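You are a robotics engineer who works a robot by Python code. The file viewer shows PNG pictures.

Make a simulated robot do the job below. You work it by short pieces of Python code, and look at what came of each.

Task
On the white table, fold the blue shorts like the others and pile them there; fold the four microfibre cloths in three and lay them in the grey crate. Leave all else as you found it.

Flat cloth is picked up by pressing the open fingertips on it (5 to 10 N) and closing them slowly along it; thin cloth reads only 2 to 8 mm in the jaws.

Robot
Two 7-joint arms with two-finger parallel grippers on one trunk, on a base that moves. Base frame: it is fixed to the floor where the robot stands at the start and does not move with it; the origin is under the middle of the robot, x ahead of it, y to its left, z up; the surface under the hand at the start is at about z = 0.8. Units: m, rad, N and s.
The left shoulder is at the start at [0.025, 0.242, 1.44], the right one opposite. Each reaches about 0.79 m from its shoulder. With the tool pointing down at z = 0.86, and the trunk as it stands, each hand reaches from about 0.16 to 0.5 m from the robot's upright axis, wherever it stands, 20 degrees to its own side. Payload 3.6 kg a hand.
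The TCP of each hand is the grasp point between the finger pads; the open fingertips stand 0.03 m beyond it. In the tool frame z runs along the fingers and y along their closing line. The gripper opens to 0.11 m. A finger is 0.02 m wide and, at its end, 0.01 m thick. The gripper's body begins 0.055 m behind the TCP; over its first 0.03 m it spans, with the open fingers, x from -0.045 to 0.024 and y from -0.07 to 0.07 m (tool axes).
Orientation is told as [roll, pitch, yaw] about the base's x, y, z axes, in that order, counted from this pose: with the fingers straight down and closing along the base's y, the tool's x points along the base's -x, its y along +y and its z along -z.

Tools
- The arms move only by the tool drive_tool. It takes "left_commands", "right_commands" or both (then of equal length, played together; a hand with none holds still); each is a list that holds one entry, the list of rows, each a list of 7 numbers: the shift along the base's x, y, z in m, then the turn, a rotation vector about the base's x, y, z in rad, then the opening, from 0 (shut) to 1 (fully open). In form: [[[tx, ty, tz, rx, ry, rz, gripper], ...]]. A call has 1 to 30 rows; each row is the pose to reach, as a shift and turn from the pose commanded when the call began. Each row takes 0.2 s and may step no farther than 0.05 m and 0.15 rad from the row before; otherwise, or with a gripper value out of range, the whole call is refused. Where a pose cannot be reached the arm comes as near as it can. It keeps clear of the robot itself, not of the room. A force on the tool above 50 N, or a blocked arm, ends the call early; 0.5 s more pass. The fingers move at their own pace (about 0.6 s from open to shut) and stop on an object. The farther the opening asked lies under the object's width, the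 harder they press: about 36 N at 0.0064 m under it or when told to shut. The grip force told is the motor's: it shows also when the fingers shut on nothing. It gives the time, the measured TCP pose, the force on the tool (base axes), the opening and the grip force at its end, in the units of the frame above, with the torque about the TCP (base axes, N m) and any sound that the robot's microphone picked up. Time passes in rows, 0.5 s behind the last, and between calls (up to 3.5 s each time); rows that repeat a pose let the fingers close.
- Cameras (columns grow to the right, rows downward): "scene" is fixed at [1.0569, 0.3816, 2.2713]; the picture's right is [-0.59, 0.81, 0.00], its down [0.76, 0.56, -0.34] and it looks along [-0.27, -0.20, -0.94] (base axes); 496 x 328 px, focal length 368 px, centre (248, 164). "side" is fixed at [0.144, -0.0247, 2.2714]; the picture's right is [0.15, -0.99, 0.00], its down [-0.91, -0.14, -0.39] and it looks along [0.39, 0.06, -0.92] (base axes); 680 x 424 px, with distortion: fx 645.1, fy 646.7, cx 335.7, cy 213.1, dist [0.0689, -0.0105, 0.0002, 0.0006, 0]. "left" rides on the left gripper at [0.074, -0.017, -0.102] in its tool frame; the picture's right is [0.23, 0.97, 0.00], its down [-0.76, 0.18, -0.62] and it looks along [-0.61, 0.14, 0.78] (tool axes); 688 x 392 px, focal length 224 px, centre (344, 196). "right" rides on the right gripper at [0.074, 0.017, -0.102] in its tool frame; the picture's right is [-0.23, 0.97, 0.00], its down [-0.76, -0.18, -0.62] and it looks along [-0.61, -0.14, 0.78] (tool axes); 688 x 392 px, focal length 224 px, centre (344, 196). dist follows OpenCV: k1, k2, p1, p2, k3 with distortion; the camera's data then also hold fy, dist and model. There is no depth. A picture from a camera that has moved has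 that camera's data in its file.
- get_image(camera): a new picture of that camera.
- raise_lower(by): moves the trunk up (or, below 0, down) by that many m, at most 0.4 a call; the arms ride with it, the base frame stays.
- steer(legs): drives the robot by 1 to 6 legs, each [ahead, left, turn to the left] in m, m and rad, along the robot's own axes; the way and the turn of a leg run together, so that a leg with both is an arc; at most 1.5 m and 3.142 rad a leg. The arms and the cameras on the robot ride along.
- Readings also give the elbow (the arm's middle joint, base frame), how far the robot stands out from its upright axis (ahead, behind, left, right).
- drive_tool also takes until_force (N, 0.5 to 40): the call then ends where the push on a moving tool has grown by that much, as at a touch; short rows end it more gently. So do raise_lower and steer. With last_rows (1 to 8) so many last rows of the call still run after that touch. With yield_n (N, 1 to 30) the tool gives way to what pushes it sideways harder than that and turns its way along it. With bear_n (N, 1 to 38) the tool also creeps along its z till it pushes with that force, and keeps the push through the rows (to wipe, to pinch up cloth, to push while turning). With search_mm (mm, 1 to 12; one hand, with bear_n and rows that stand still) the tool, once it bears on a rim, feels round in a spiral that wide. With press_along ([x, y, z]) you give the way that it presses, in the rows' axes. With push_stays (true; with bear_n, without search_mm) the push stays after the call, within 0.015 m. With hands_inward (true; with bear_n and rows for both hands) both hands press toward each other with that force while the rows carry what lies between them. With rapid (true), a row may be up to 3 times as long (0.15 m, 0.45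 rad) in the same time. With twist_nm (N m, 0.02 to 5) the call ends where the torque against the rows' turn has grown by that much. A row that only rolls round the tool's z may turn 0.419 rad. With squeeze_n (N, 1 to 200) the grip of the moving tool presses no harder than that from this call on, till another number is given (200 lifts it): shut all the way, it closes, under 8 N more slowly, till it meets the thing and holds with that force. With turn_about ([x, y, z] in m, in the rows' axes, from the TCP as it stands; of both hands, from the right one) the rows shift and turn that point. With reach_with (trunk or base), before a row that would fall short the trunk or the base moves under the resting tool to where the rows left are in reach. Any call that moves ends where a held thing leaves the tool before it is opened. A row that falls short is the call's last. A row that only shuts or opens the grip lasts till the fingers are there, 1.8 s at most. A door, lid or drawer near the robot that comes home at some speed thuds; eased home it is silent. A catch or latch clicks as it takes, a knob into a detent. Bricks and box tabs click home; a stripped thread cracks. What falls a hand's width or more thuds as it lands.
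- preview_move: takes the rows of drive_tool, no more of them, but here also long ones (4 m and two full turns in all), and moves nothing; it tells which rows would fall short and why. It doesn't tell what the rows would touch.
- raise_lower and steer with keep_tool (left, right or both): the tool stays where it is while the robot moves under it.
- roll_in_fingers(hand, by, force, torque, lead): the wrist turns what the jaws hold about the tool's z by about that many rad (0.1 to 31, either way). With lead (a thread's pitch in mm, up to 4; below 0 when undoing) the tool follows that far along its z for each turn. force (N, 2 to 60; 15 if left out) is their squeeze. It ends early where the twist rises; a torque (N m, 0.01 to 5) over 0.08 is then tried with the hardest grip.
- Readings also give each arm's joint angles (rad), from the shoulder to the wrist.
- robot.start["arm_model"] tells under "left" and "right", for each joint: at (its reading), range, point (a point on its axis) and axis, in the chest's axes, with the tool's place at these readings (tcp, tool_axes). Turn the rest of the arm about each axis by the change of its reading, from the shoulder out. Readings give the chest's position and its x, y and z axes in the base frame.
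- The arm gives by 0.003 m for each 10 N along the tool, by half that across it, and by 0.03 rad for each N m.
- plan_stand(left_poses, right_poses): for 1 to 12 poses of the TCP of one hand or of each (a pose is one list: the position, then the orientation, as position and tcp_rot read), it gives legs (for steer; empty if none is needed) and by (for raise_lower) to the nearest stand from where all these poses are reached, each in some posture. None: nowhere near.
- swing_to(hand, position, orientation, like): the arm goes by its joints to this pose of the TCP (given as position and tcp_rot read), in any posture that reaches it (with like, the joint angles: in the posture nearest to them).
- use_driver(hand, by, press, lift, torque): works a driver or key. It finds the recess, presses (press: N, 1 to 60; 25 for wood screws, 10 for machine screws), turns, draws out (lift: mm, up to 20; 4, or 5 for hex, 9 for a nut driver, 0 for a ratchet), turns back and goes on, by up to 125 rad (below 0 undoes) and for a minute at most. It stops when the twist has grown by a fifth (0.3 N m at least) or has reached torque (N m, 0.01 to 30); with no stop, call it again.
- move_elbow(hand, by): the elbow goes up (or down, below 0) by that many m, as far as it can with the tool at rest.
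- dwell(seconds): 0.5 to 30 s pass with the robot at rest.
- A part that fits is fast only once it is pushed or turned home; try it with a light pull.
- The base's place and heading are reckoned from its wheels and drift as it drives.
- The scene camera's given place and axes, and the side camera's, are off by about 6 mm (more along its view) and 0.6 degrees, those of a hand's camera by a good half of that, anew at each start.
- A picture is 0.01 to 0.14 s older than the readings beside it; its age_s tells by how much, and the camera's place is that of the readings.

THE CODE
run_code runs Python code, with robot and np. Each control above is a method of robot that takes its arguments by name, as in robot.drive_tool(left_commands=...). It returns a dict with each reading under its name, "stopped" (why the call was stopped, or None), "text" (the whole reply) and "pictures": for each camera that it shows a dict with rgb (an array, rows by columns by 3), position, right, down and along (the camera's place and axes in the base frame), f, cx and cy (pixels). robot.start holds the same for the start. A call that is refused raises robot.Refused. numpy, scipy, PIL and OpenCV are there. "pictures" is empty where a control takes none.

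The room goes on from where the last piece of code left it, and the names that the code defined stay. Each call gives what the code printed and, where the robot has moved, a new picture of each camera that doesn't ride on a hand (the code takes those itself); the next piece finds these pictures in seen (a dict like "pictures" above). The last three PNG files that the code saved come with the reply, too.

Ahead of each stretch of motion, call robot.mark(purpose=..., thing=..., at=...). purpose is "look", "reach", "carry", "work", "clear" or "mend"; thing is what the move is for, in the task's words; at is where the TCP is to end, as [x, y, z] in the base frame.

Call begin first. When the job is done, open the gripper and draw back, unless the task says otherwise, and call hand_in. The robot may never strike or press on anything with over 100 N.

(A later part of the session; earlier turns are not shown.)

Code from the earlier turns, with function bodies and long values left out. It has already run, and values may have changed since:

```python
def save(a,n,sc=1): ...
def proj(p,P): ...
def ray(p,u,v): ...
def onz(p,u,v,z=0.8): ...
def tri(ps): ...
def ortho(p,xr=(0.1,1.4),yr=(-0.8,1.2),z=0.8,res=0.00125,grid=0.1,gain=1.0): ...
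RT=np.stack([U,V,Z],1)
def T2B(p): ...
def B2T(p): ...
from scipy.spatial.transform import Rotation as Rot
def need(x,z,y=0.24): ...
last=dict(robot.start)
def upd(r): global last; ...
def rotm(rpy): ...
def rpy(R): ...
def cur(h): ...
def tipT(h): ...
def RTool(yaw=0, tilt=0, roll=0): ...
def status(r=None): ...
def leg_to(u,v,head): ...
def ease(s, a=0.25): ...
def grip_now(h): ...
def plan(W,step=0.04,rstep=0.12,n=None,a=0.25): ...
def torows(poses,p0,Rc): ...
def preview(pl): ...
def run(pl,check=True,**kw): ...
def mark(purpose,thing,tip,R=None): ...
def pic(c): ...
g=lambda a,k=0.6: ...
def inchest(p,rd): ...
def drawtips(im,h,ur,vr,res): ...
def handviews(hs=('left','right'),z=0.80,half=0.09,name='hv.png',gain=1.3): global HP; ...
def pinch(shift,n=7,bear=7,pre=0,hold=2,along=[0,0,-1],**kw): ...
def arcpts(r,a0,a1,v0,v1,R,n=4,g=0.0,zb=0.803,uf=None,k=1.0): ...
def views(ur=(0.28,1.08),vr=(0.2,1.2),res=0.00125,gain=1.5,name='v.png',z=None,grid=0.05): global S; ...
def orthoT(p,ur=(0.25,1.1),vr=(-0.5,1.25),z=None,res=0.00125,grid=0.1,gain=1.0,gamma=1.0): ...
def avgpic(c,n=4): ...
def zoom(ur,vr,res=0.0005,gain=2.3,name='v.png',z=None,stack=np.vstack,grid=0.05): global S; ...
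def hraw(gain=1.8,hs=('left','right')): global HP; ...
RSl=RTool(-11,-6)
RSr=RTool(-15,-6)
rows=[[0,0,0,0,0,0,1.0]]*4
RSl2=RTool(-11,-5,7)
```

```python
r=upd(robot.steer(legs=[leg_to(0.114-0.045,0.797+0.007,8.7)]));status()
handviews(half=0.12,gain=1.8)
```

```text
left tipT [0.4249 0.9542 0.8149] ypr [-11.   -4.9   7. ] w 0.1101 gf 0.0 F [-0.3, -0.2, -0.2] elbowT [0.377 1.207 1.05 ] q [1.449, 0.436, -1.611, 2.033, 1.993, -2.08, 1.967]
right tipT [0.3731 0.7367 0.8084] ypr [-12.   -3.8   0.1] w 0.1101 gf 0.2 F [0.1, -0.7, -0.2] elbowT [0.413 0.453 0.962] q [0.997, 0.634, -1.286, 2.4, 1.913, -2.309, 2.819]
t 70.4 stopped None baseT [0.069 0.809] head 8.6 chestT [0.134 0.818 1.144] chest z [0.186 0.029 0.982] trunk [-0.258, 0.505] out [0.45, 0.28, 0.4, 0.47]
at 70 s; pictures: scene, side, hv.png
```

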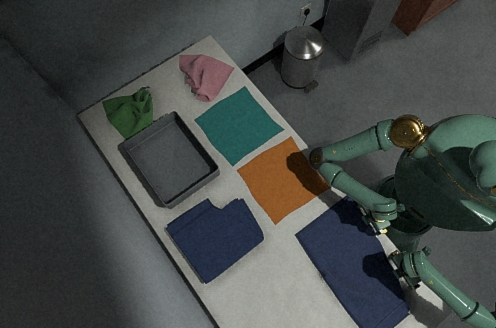

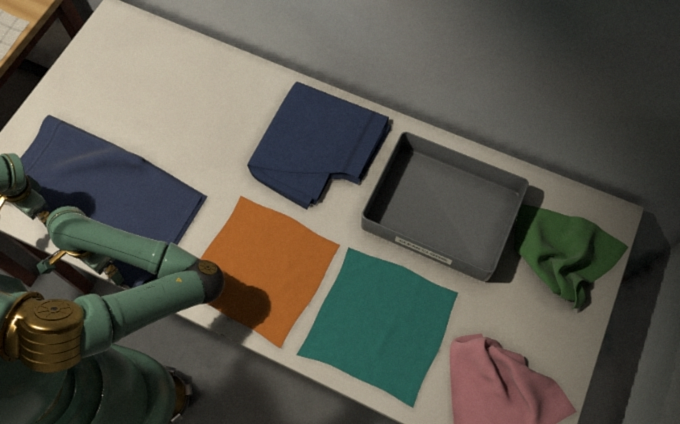

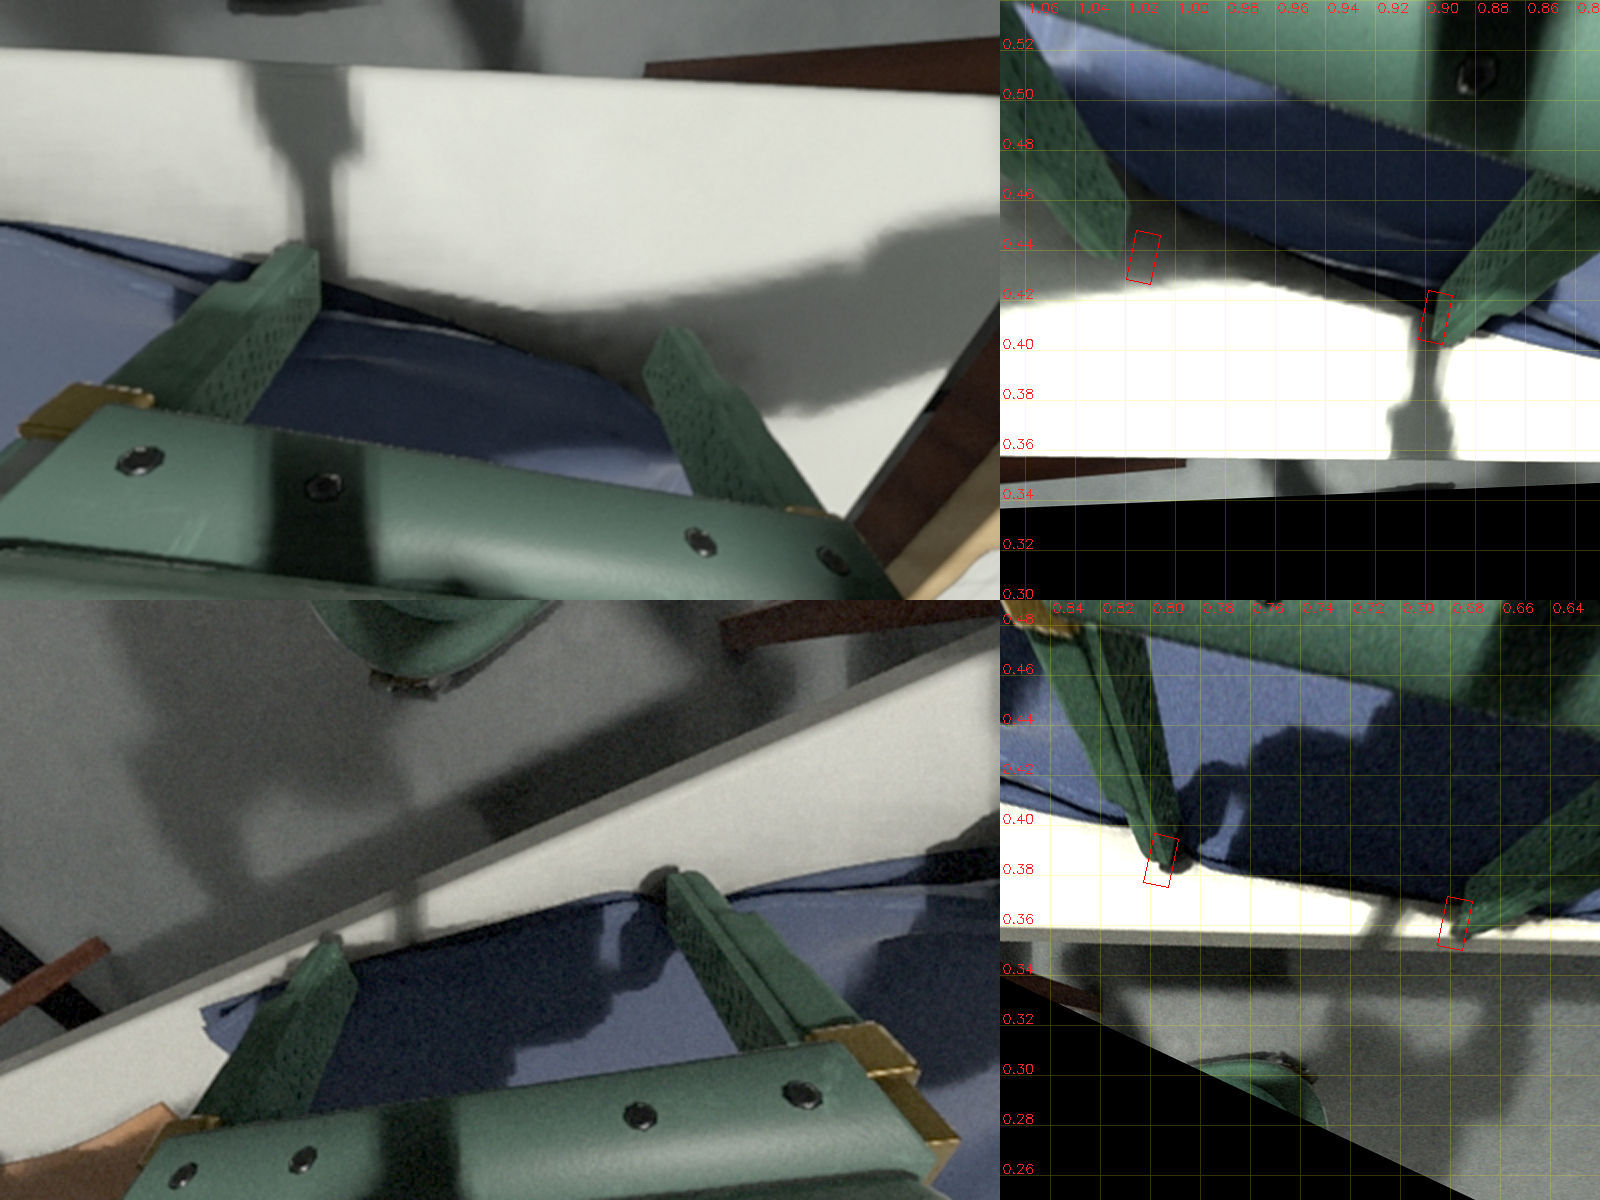

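```python
RL=RTool(0,15);RR=RTool(0,30)
mark('reach','blue shorts',[0.505,1.05,0.805],RR)
pl_=plan({'left':[([0.44,0.97,0.86],RTool(-8,0,4),0.9),([0.60,1.05,0.89],RTool(0,12),0.6),([0.66,1.05,0.87],RL,0.38)],
          'right':[([0.39,0.745,0.86],RTool(-8,2),0.9),([0.47,0.88,0.89],RTool(0,20),0.6),([0.505,1.05,0.87],RR,0.38)]})
r=run(pl_);status()
zoom((0.30,0.72),(0.52,1.14));handviews(half=0.12,gain=1.8)
```

```text
left tipT [0.6612 1.05   0.87  ] ypr [-0.2 15.   0.1] w 0.0429 gf 0.1 F [-0.3, -0.1, -0.1] elbowT [0.371 1.221 1.057] q [1.431, 0.482, -1.244, 1.435, 1.649, -1.812, 1.293]
right tipT [0.5054 1.0494 0.8697] ypr [ 0.3 30.1  0. ] w 0.0432 gf 0.0 F [0.0, -0.5, 0.2] elbowT [0.431 0.762 1.051] q [1.426, -0.374, -1.525, 1.285, 1.457, -2.159, 2.477]
t 73.5 stopped None baseT [0.069 0.809] head 8.6 chestT [0.135 0.818 1.145] chest z [0.186 0.029 0.982] trunk [-0.258, 0.505] out [0.65, 0.28, 0.44, 0.31]
at 73 s; pictures: scene, side, v.png, hv.png
```

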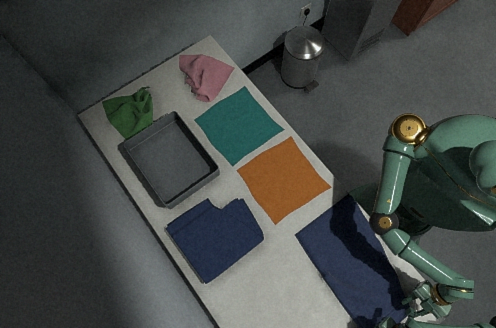

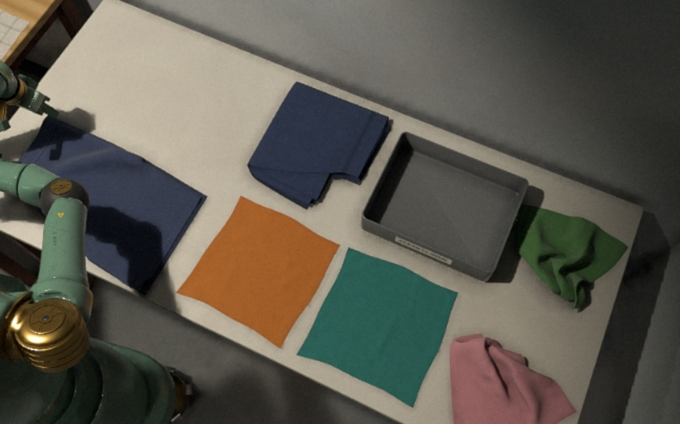

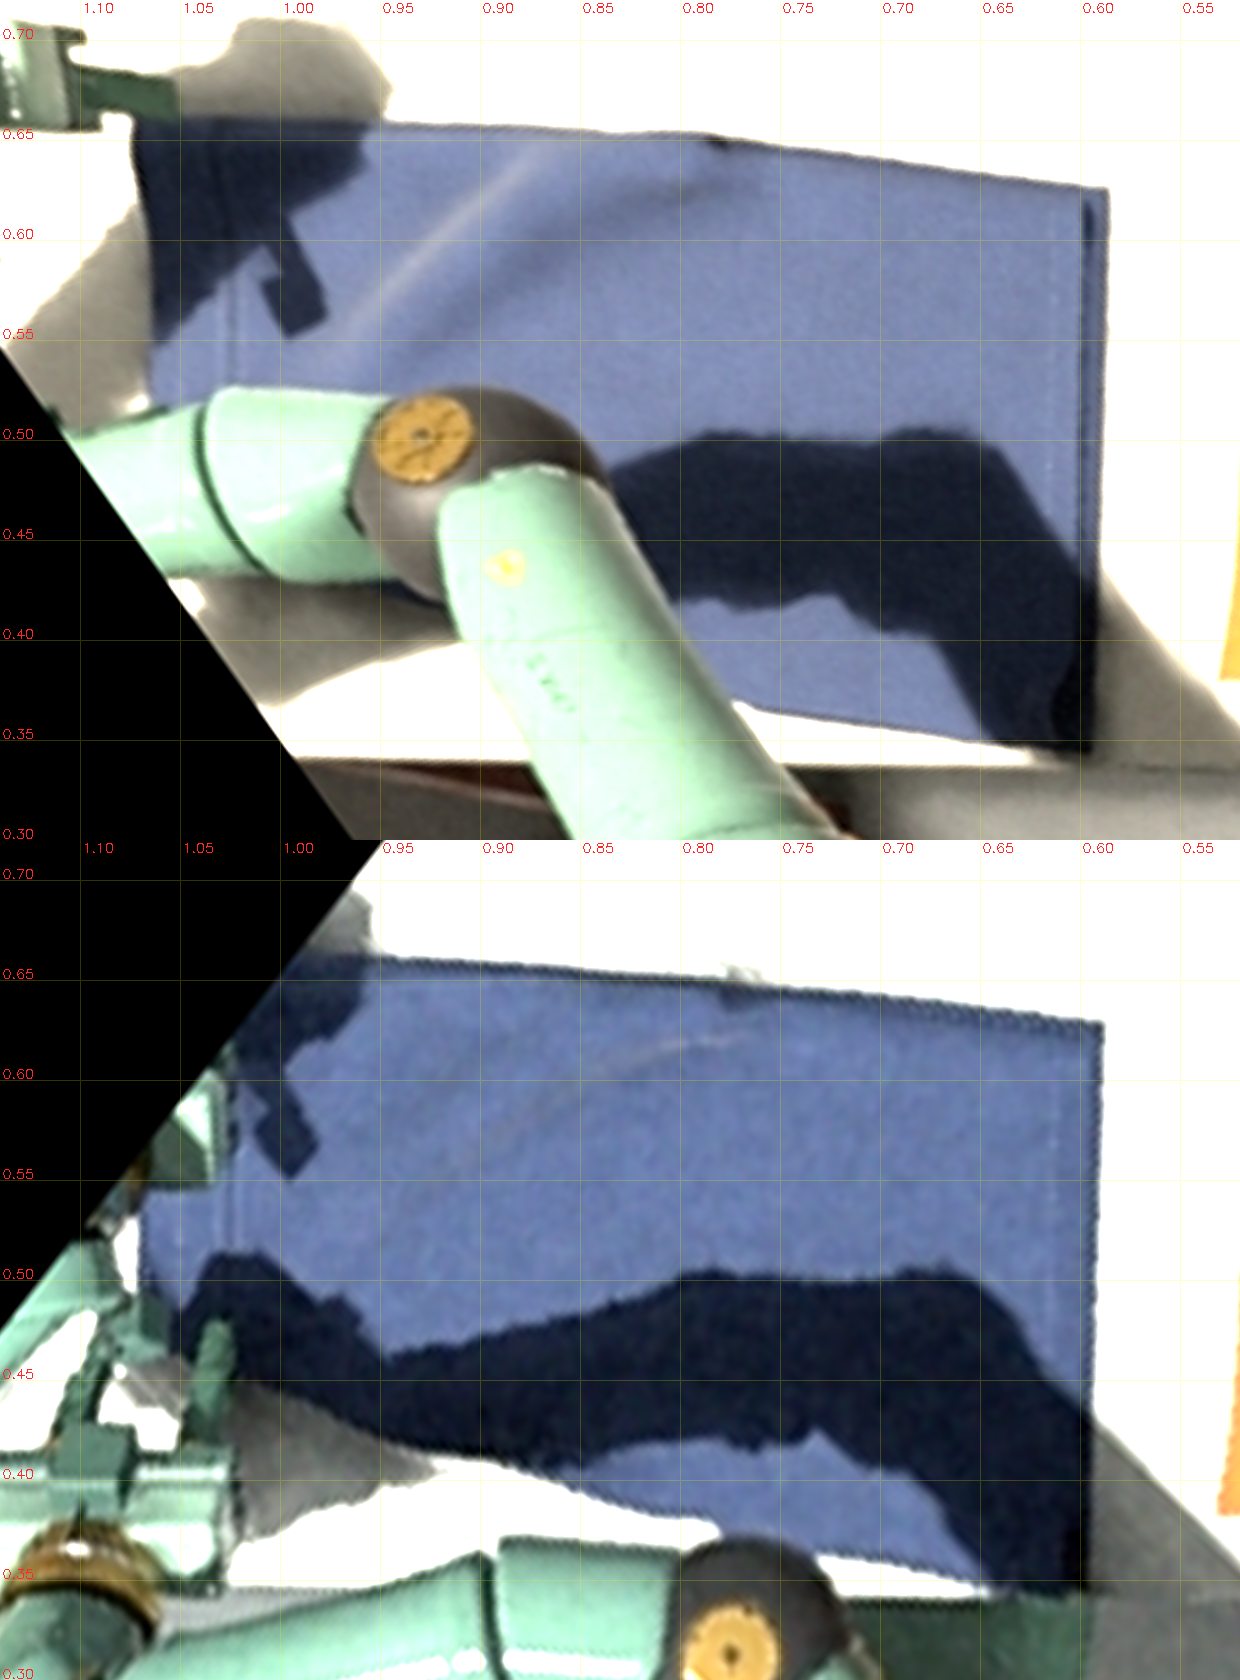

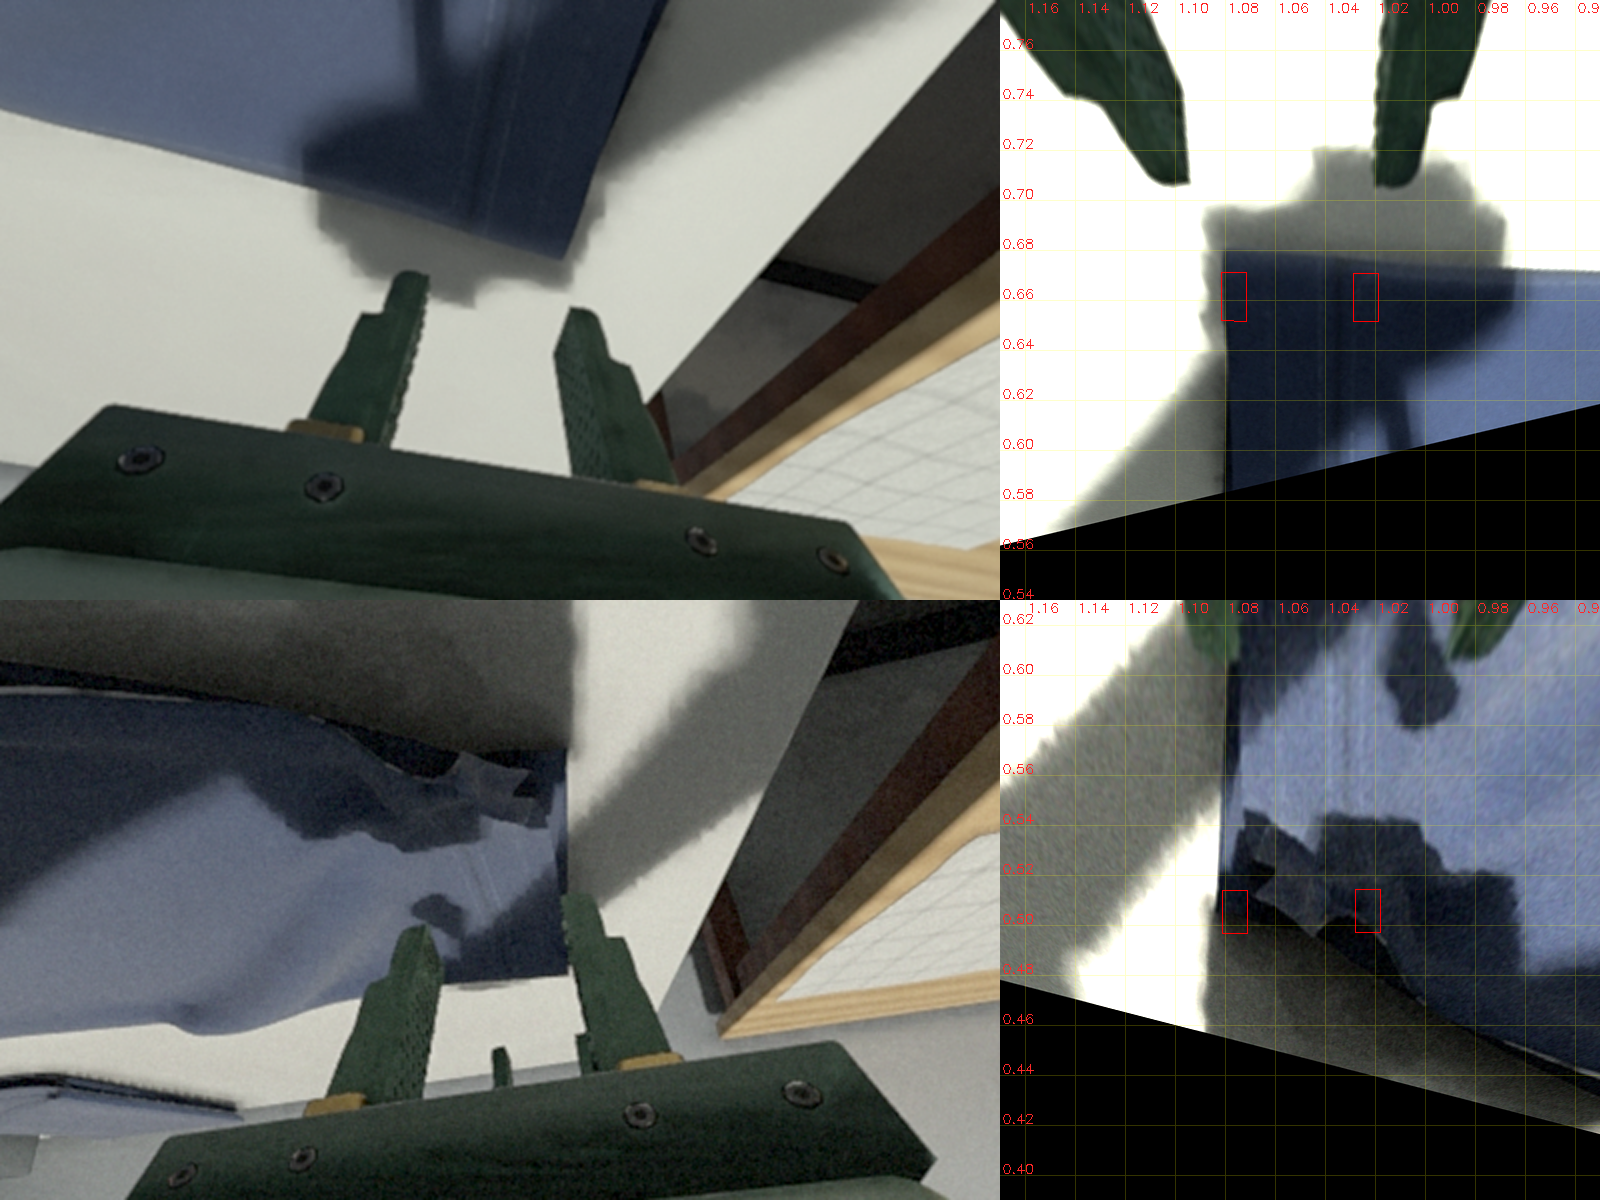

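```python
RL=RTool(0,11);RR=RTool(0,32)
r=run(plan({'left':[([0.657,1.048,0.812],RL,0.40)],'right':[([0.527,1.046,0.815],RR,0.40)]}))
if r:
    rows=[[0,0,0,0,0,0,0.40]]*6
    r=upd(robot.drive_tool(left_commands=[rows],right_commands=[rows],bear_n=8,press_along=[0,0,-1]));status()
    handviews(half=0.09,gain=2.2)
```

```text
left tipT [0.6564 1.048  0.8011] ypr [ 0.4 11.3 -0.4] w 0.0429 gf 0.0 F [-0.3, 0.5, 7.0] elbowT [0.37  1.205 1.026] q [1.328, 0.428, -1.26, 1.302, 1.567, -1.705, 1.194]
right tipT [0.5272 1.047  0.8066] ypr [-0.4 32.1  0.4] w 0.0432 gf 0.0 F [0.3, -1.4, 9.0] elbowT [0.421 0.758 1.022] q [1.326, -0.367, -1.62, 1.157, 1.225, -1.929, 2.342]
t 75.9 stopped None baseT [0.069 0.809] head 8.6 chestT [0.134 0.818 1.145] chest z [0.185 0.029 0.982] trunk [-0.258, 0.505] out [0.65, 0.28, 0.42, 0.31]
at 76 s; pictures: scene, side, hv.png
```

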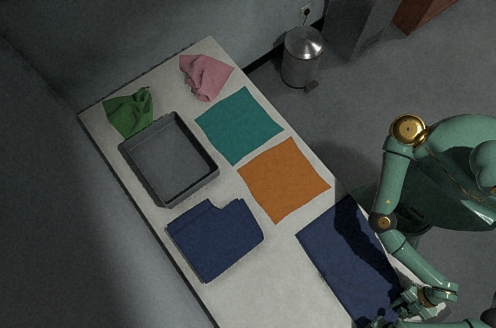

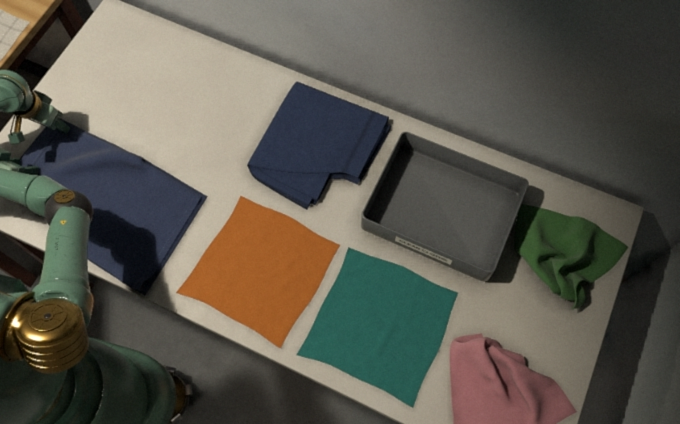

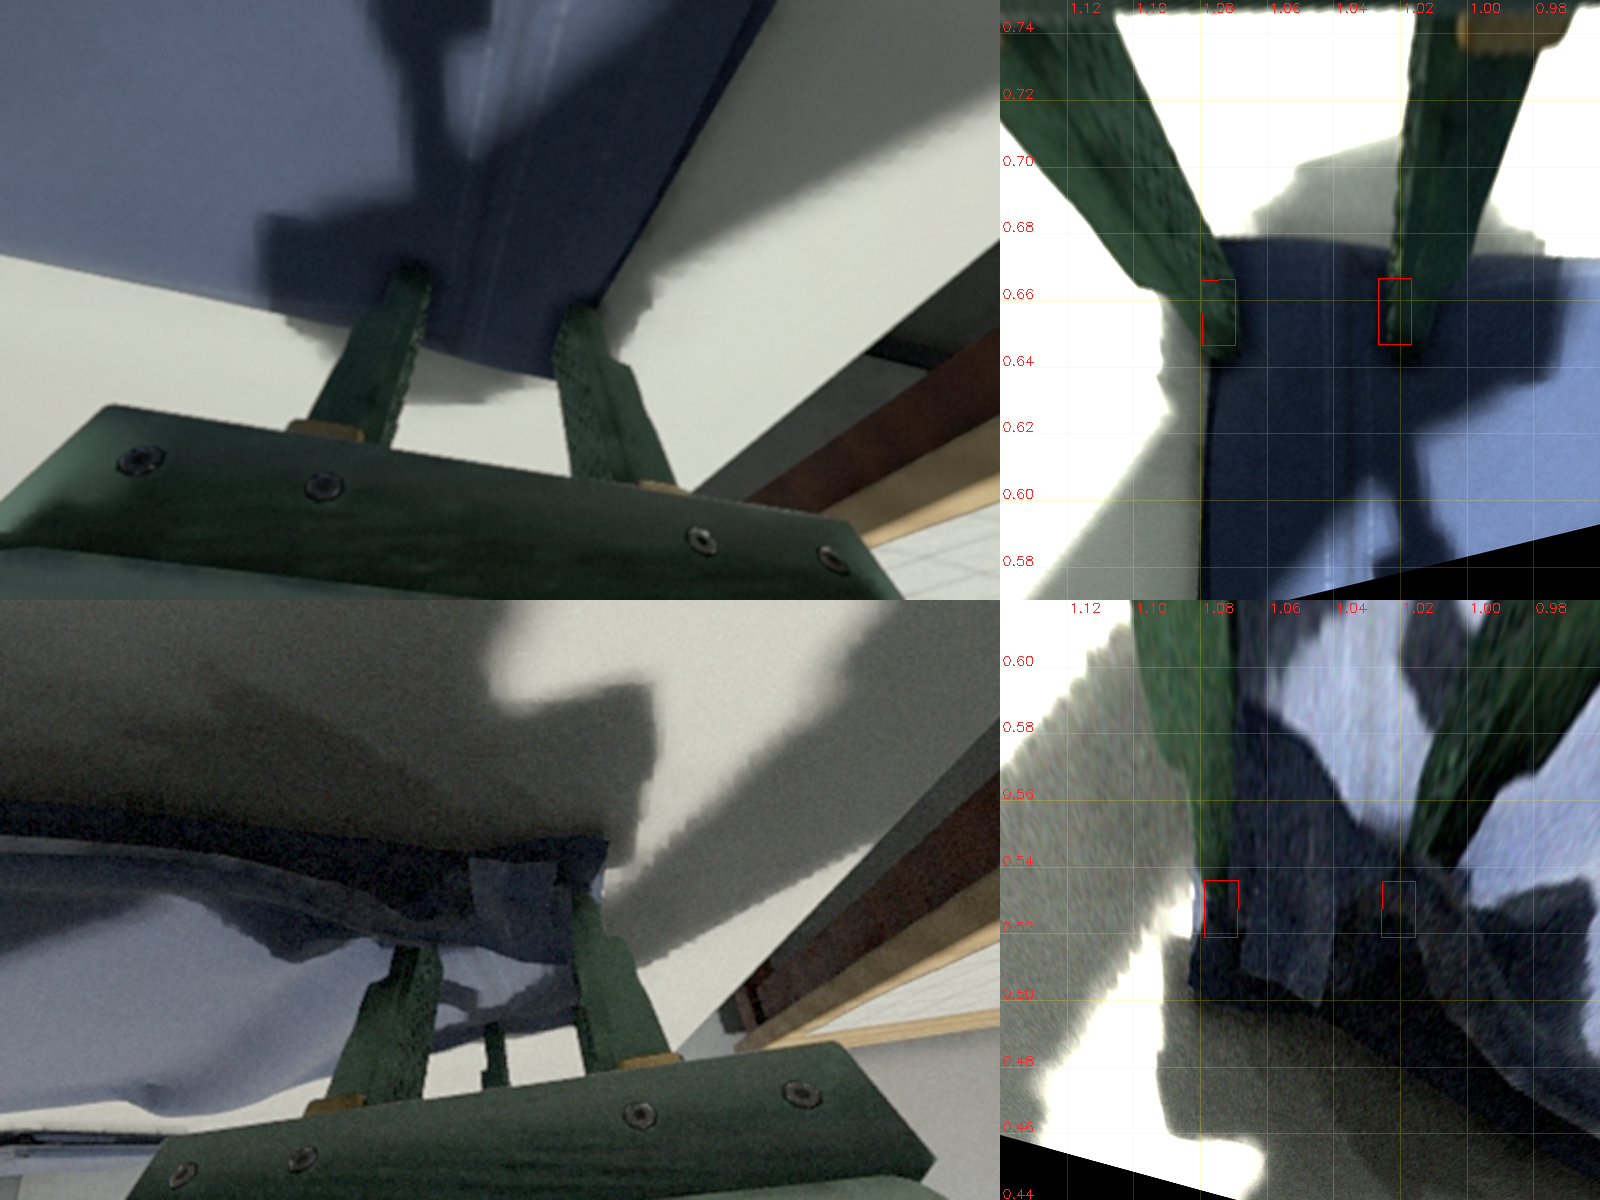

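```python
mark('work','blue shorts',[0.527,0.57,0.82],RR)
r=pinch({'left':[0,-0.018,0],'right':[0,-0.018,0]},n=7,bear=8,hold=3);status();print([l for l in r['text'].split('\n') if 'reach' in l])
handviews(half=0.09,gain=2.2)
```

```text
left tipT [0.6558 1.0304 0.804 ] ypr [ 0.4 11.  -0.1] w 0.0078 gf 32.4 F [-1.2, 1.6, 7.8] elbowT [0.376 1.194 1.027] q [1.34, 0.391, -1.272, 1.299, 1.571, -1.73, 1.239]
right tipT [0.5272 1.0298 0.807 ] ypr [-0.4 32.3  0.2] w 0.006 gf 6.1 F [1.9, 1.6, 8.1] elbowT [0.43  0.742 1.018] q [1.325, -0.304, -1.618, 1.255, 1.244, -1.979, 2.388]
t 78.1 stopped None baseT [0.069 0.809] head 8.6 chestT [0.134 0.818 1.145] chest z [0.185 0.029 0.982] trunk [-0.258, 0.505] out [0.64, 0.28, 0.41, 0.31]
[]
at 78 s; pictures: scene, side, hv.png
```

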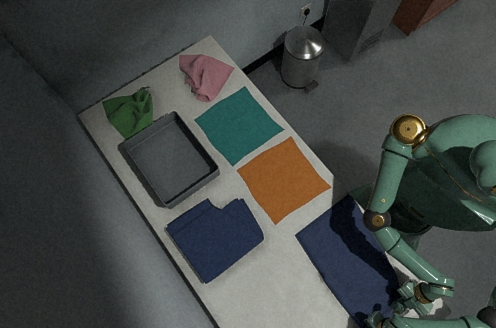

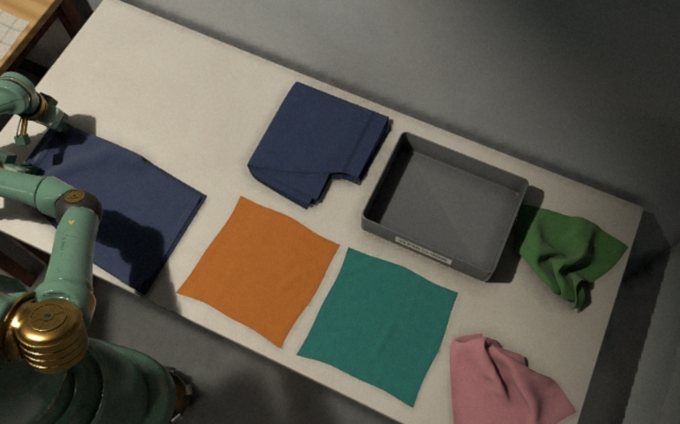

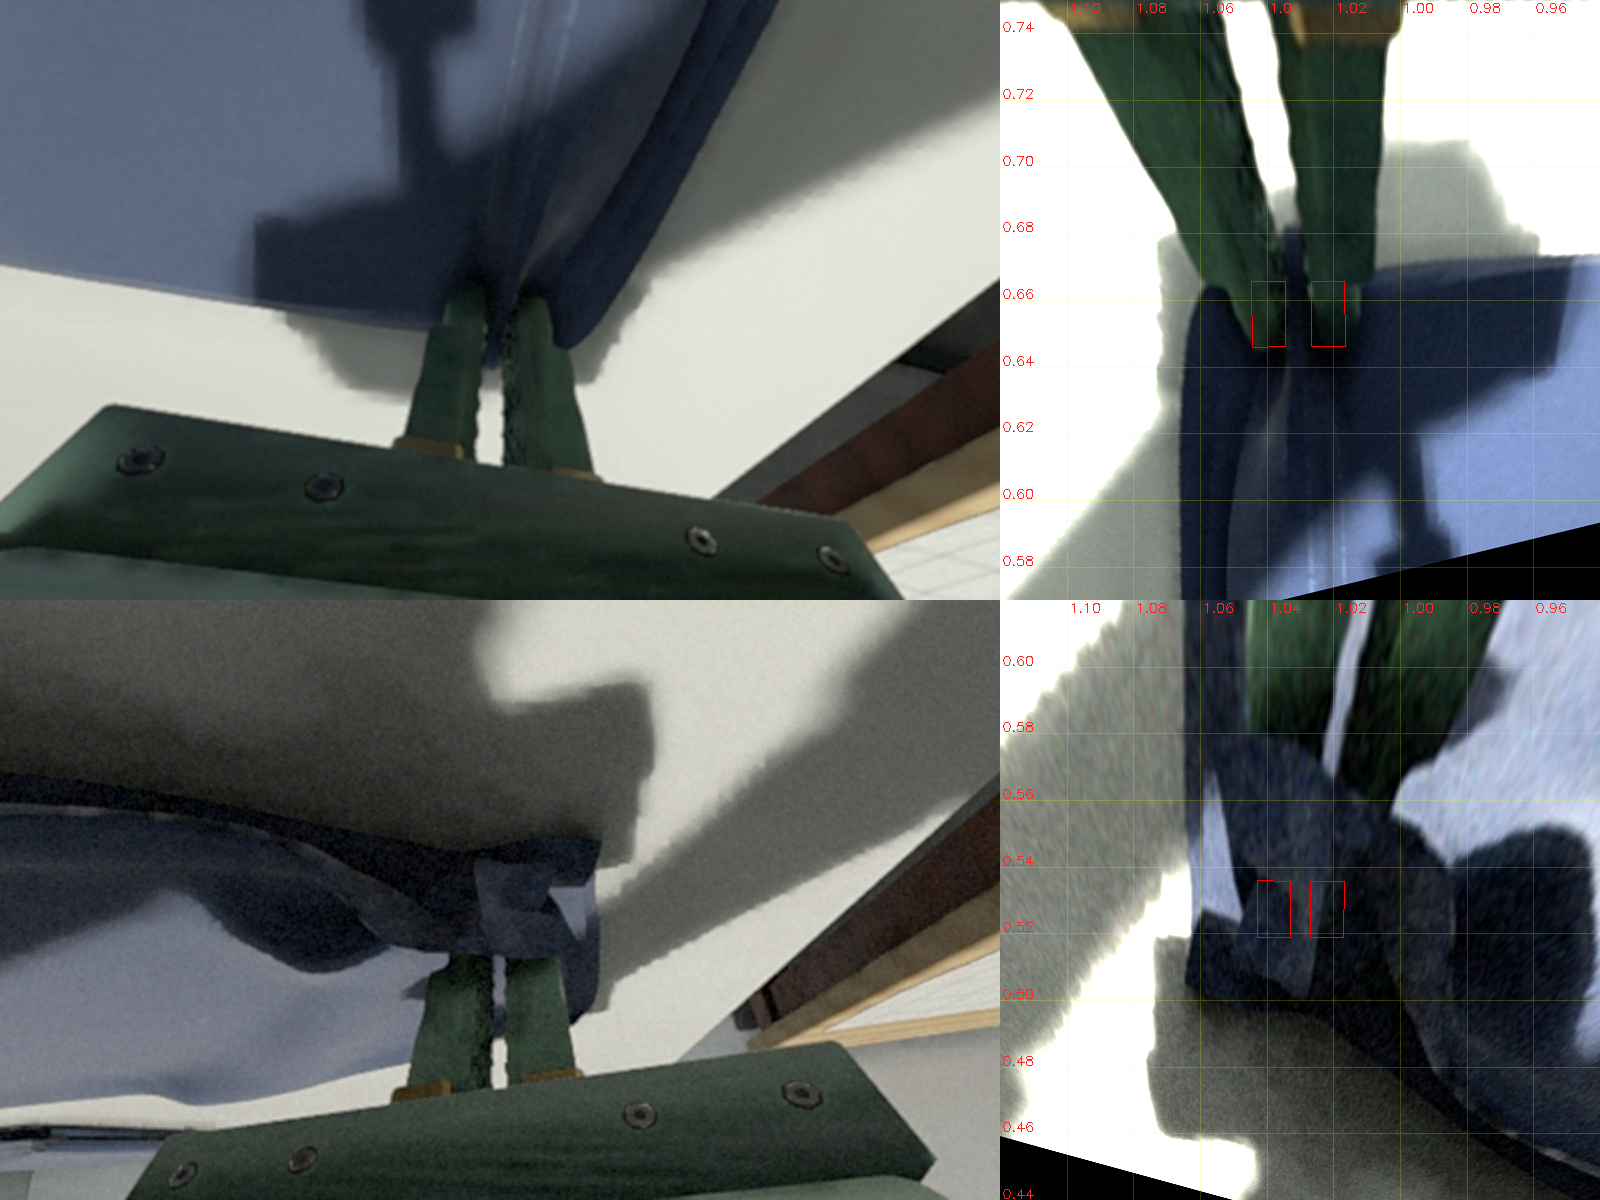

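```python
def Ru(a,R): return RT@Rot.from_euler('x',a,degrees=True).as_matrix()@RT.T@R
r=run(plan({'left':[([0.656,1.024,0.825],RL,0),([0.656,0.96,0.895],RL,0)],'right':[([0.527,1.024,0.827],RR,0),([0.527,0.96,0.897],RR,0)]},step=0.025));status()
zoom((0.30,0.78),(0.52,1.2),res=0.0006);hraw()
```

```text
left tipT [0.6568 0.9603 0.8901] ypr [ 0.1 11.  -0.1] w 0.0054 gf 24.2 F [-0.7, 0.1, -0.6] elbowT [0.406 1.159 1.074] q [1.515, 0.262, -1.295, 1.328, 1.768, -1.932, 1.477]
right tipT [0.5271 0.9591 0.8933] ypr [ 0.2 31.7 -0.2] w 0.0027 gf 36.2 F [0.4, -0.2, 0.1] elbowT [0.476 0.678 1.057] q [1.477, -0.072, -1.511, 1.696, 1.616, -2.327, 2.649]
t 80.4 stopped None baseT [0.069 0.809] head 8.6 chestT [0.135 0.818 1.144] chest z [0.186 0.029 0.982] trunk [-0.258, 0.505] out [0.63, 0.28, 0.37, 0.3]
at 81 s; pictures: scene, side, v.png, hands.png
```

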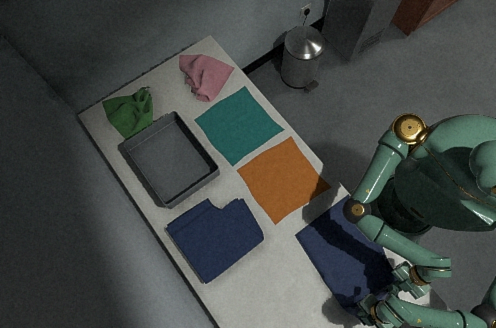

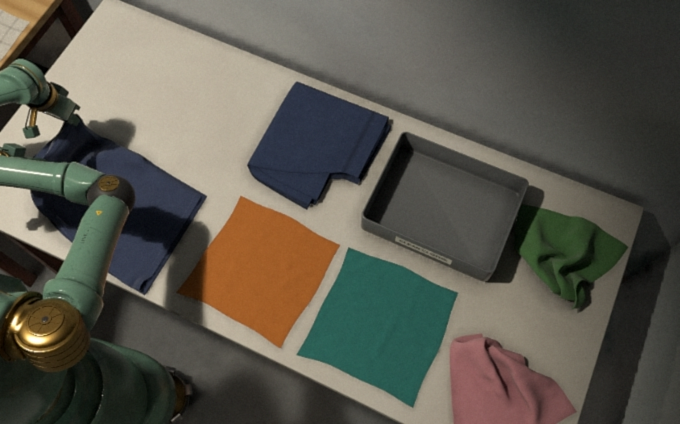

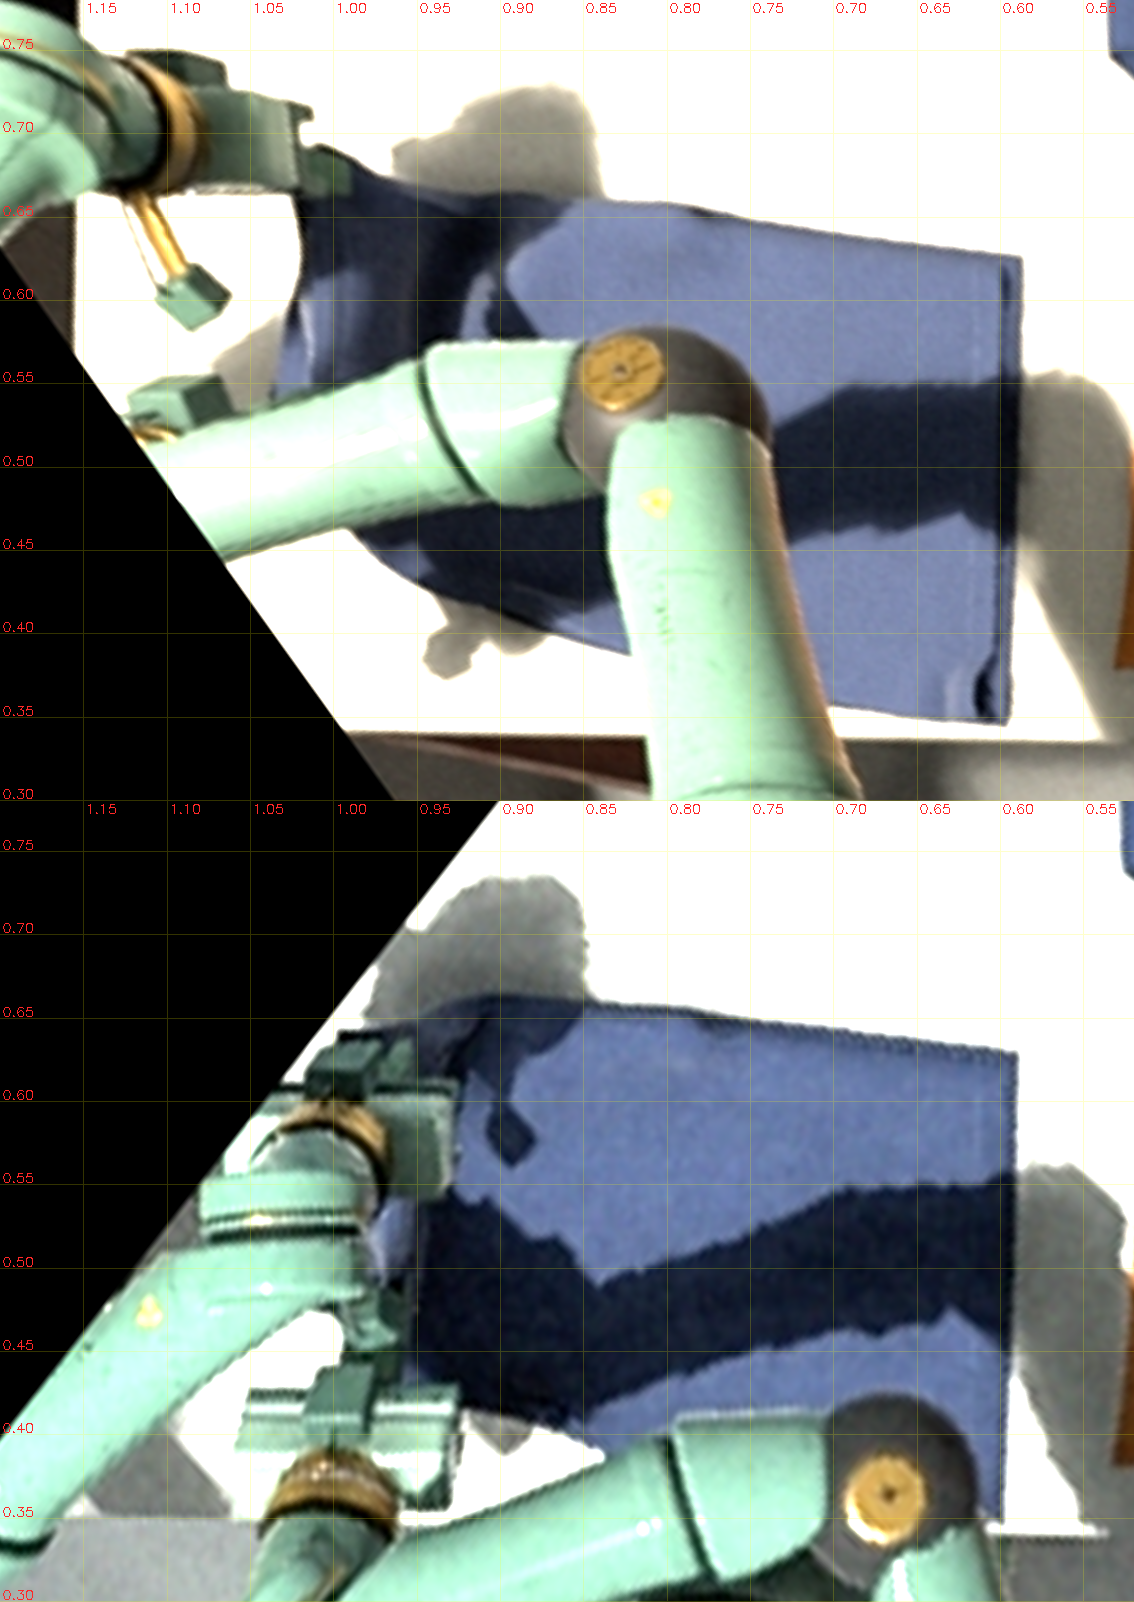

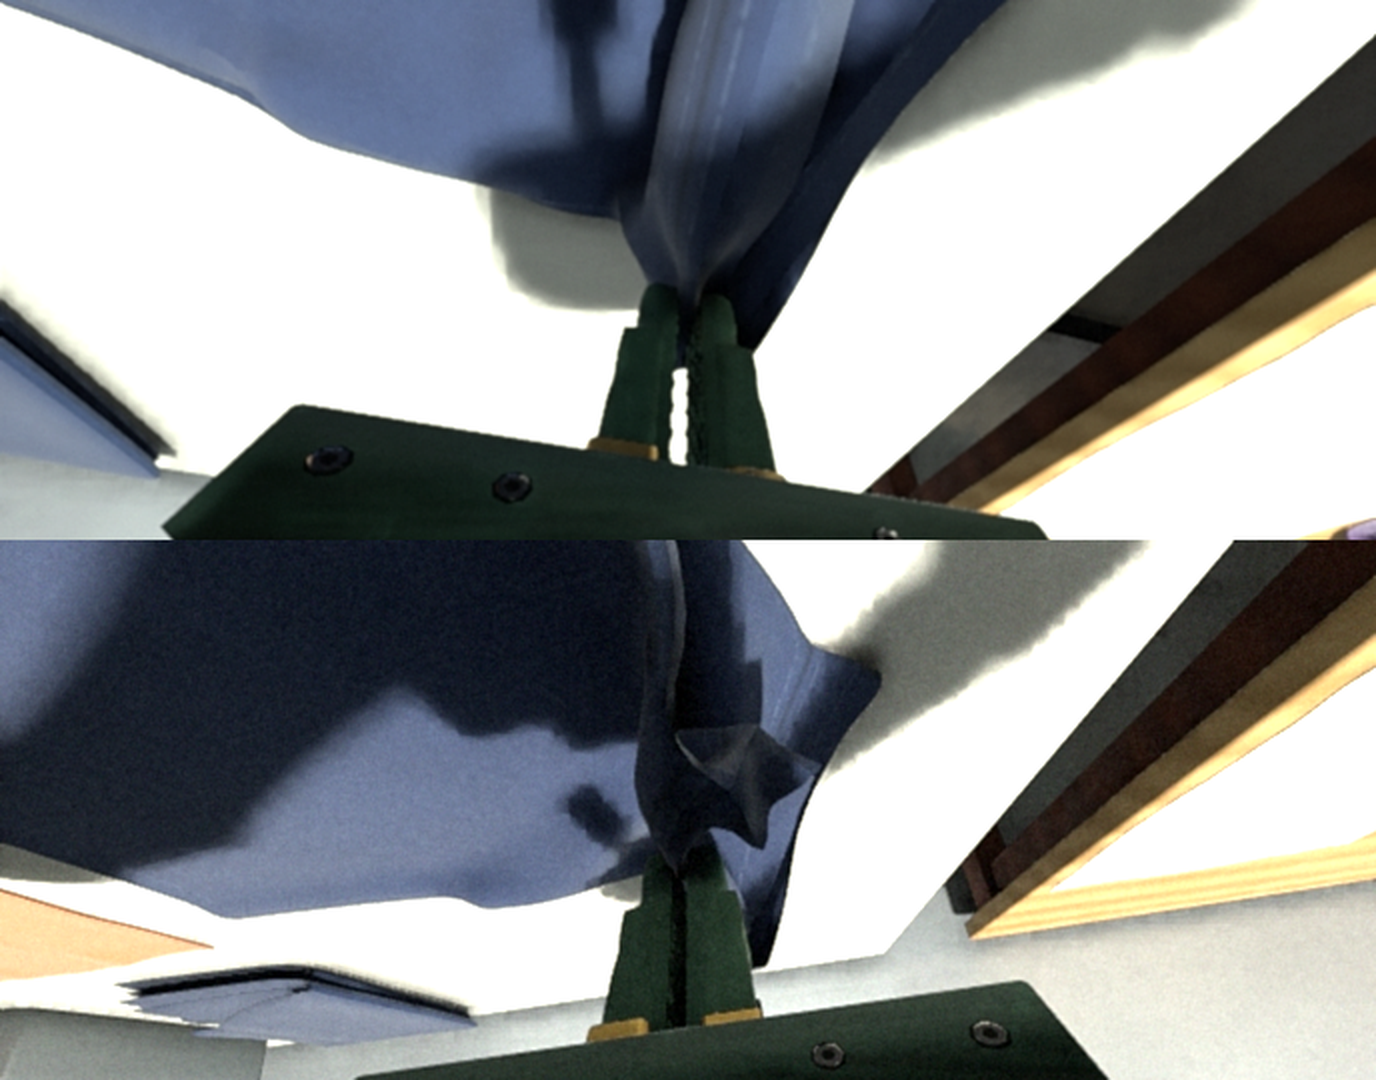

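```python
mark('mend','blue shorts',[0.527,1.055,0.805],RR)
r=run(plan({'left':[([0.656,1.005,0.845],RL,0),([0.656,1.036,0.815],RL,0)],'right':[([0.527,1.005,0.847],RR,0),([0.527,1.034,0.816],RR,0)]},step=0.03))
r=run(plan({'right':[([0.527,1.040,0.818],RR,0.35),([0.53,1.055,0.84],Ru(-3,RR),0.6)]},n=5));status()
handviews(half=0.09,gain=2.4)
```

```text
NOT RUN: right hand would fall short: row 5 (row 5: joint 2 at its end (1 is at the shoulder); short by 0.007 m and 0.017 rad; no clear posture reaches the last pose from here; it does with the base 0.071 m ahead and 0.071 to the left; it does with the tool turned by [0.209, 0.14, 0.087] rad about the base axes; with reach_with the robot looks for a place from which the rows are in reach)
left tipT [0.656  1.0356 0.8152] ypr [-0.1 11.  -0.2] w 0.0057 gf 23.8 F [-0.9, -1.1, 0.4] elbowT [0.375 1.2   1.032] q [1.356, 0.408, -1.264, 1.321, 1.6, -1.754, 1.237]
right tipT [0.527  1.0339 0.8157] ypr [ 0.1 32.1 -0.1] w 0.0027 gf 36.1 F [0.2, -1.1, 1.7] elbowT [0.428 0.746 1.019] q [1.323, -0.318, -1.587, 1.248, 1.253, -2.012, 2.377]
t 82.2 stopped None baseT [0.069 0.809] head 8.6 chestT [0.134 0.818 1.145] chest z [0.186 0.029 0.982] trunk [-0.258, 0.505] out [0.65, 0.28, 0.42, 0.31]
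at 83 s; pictures: scene, side, hv.png
```

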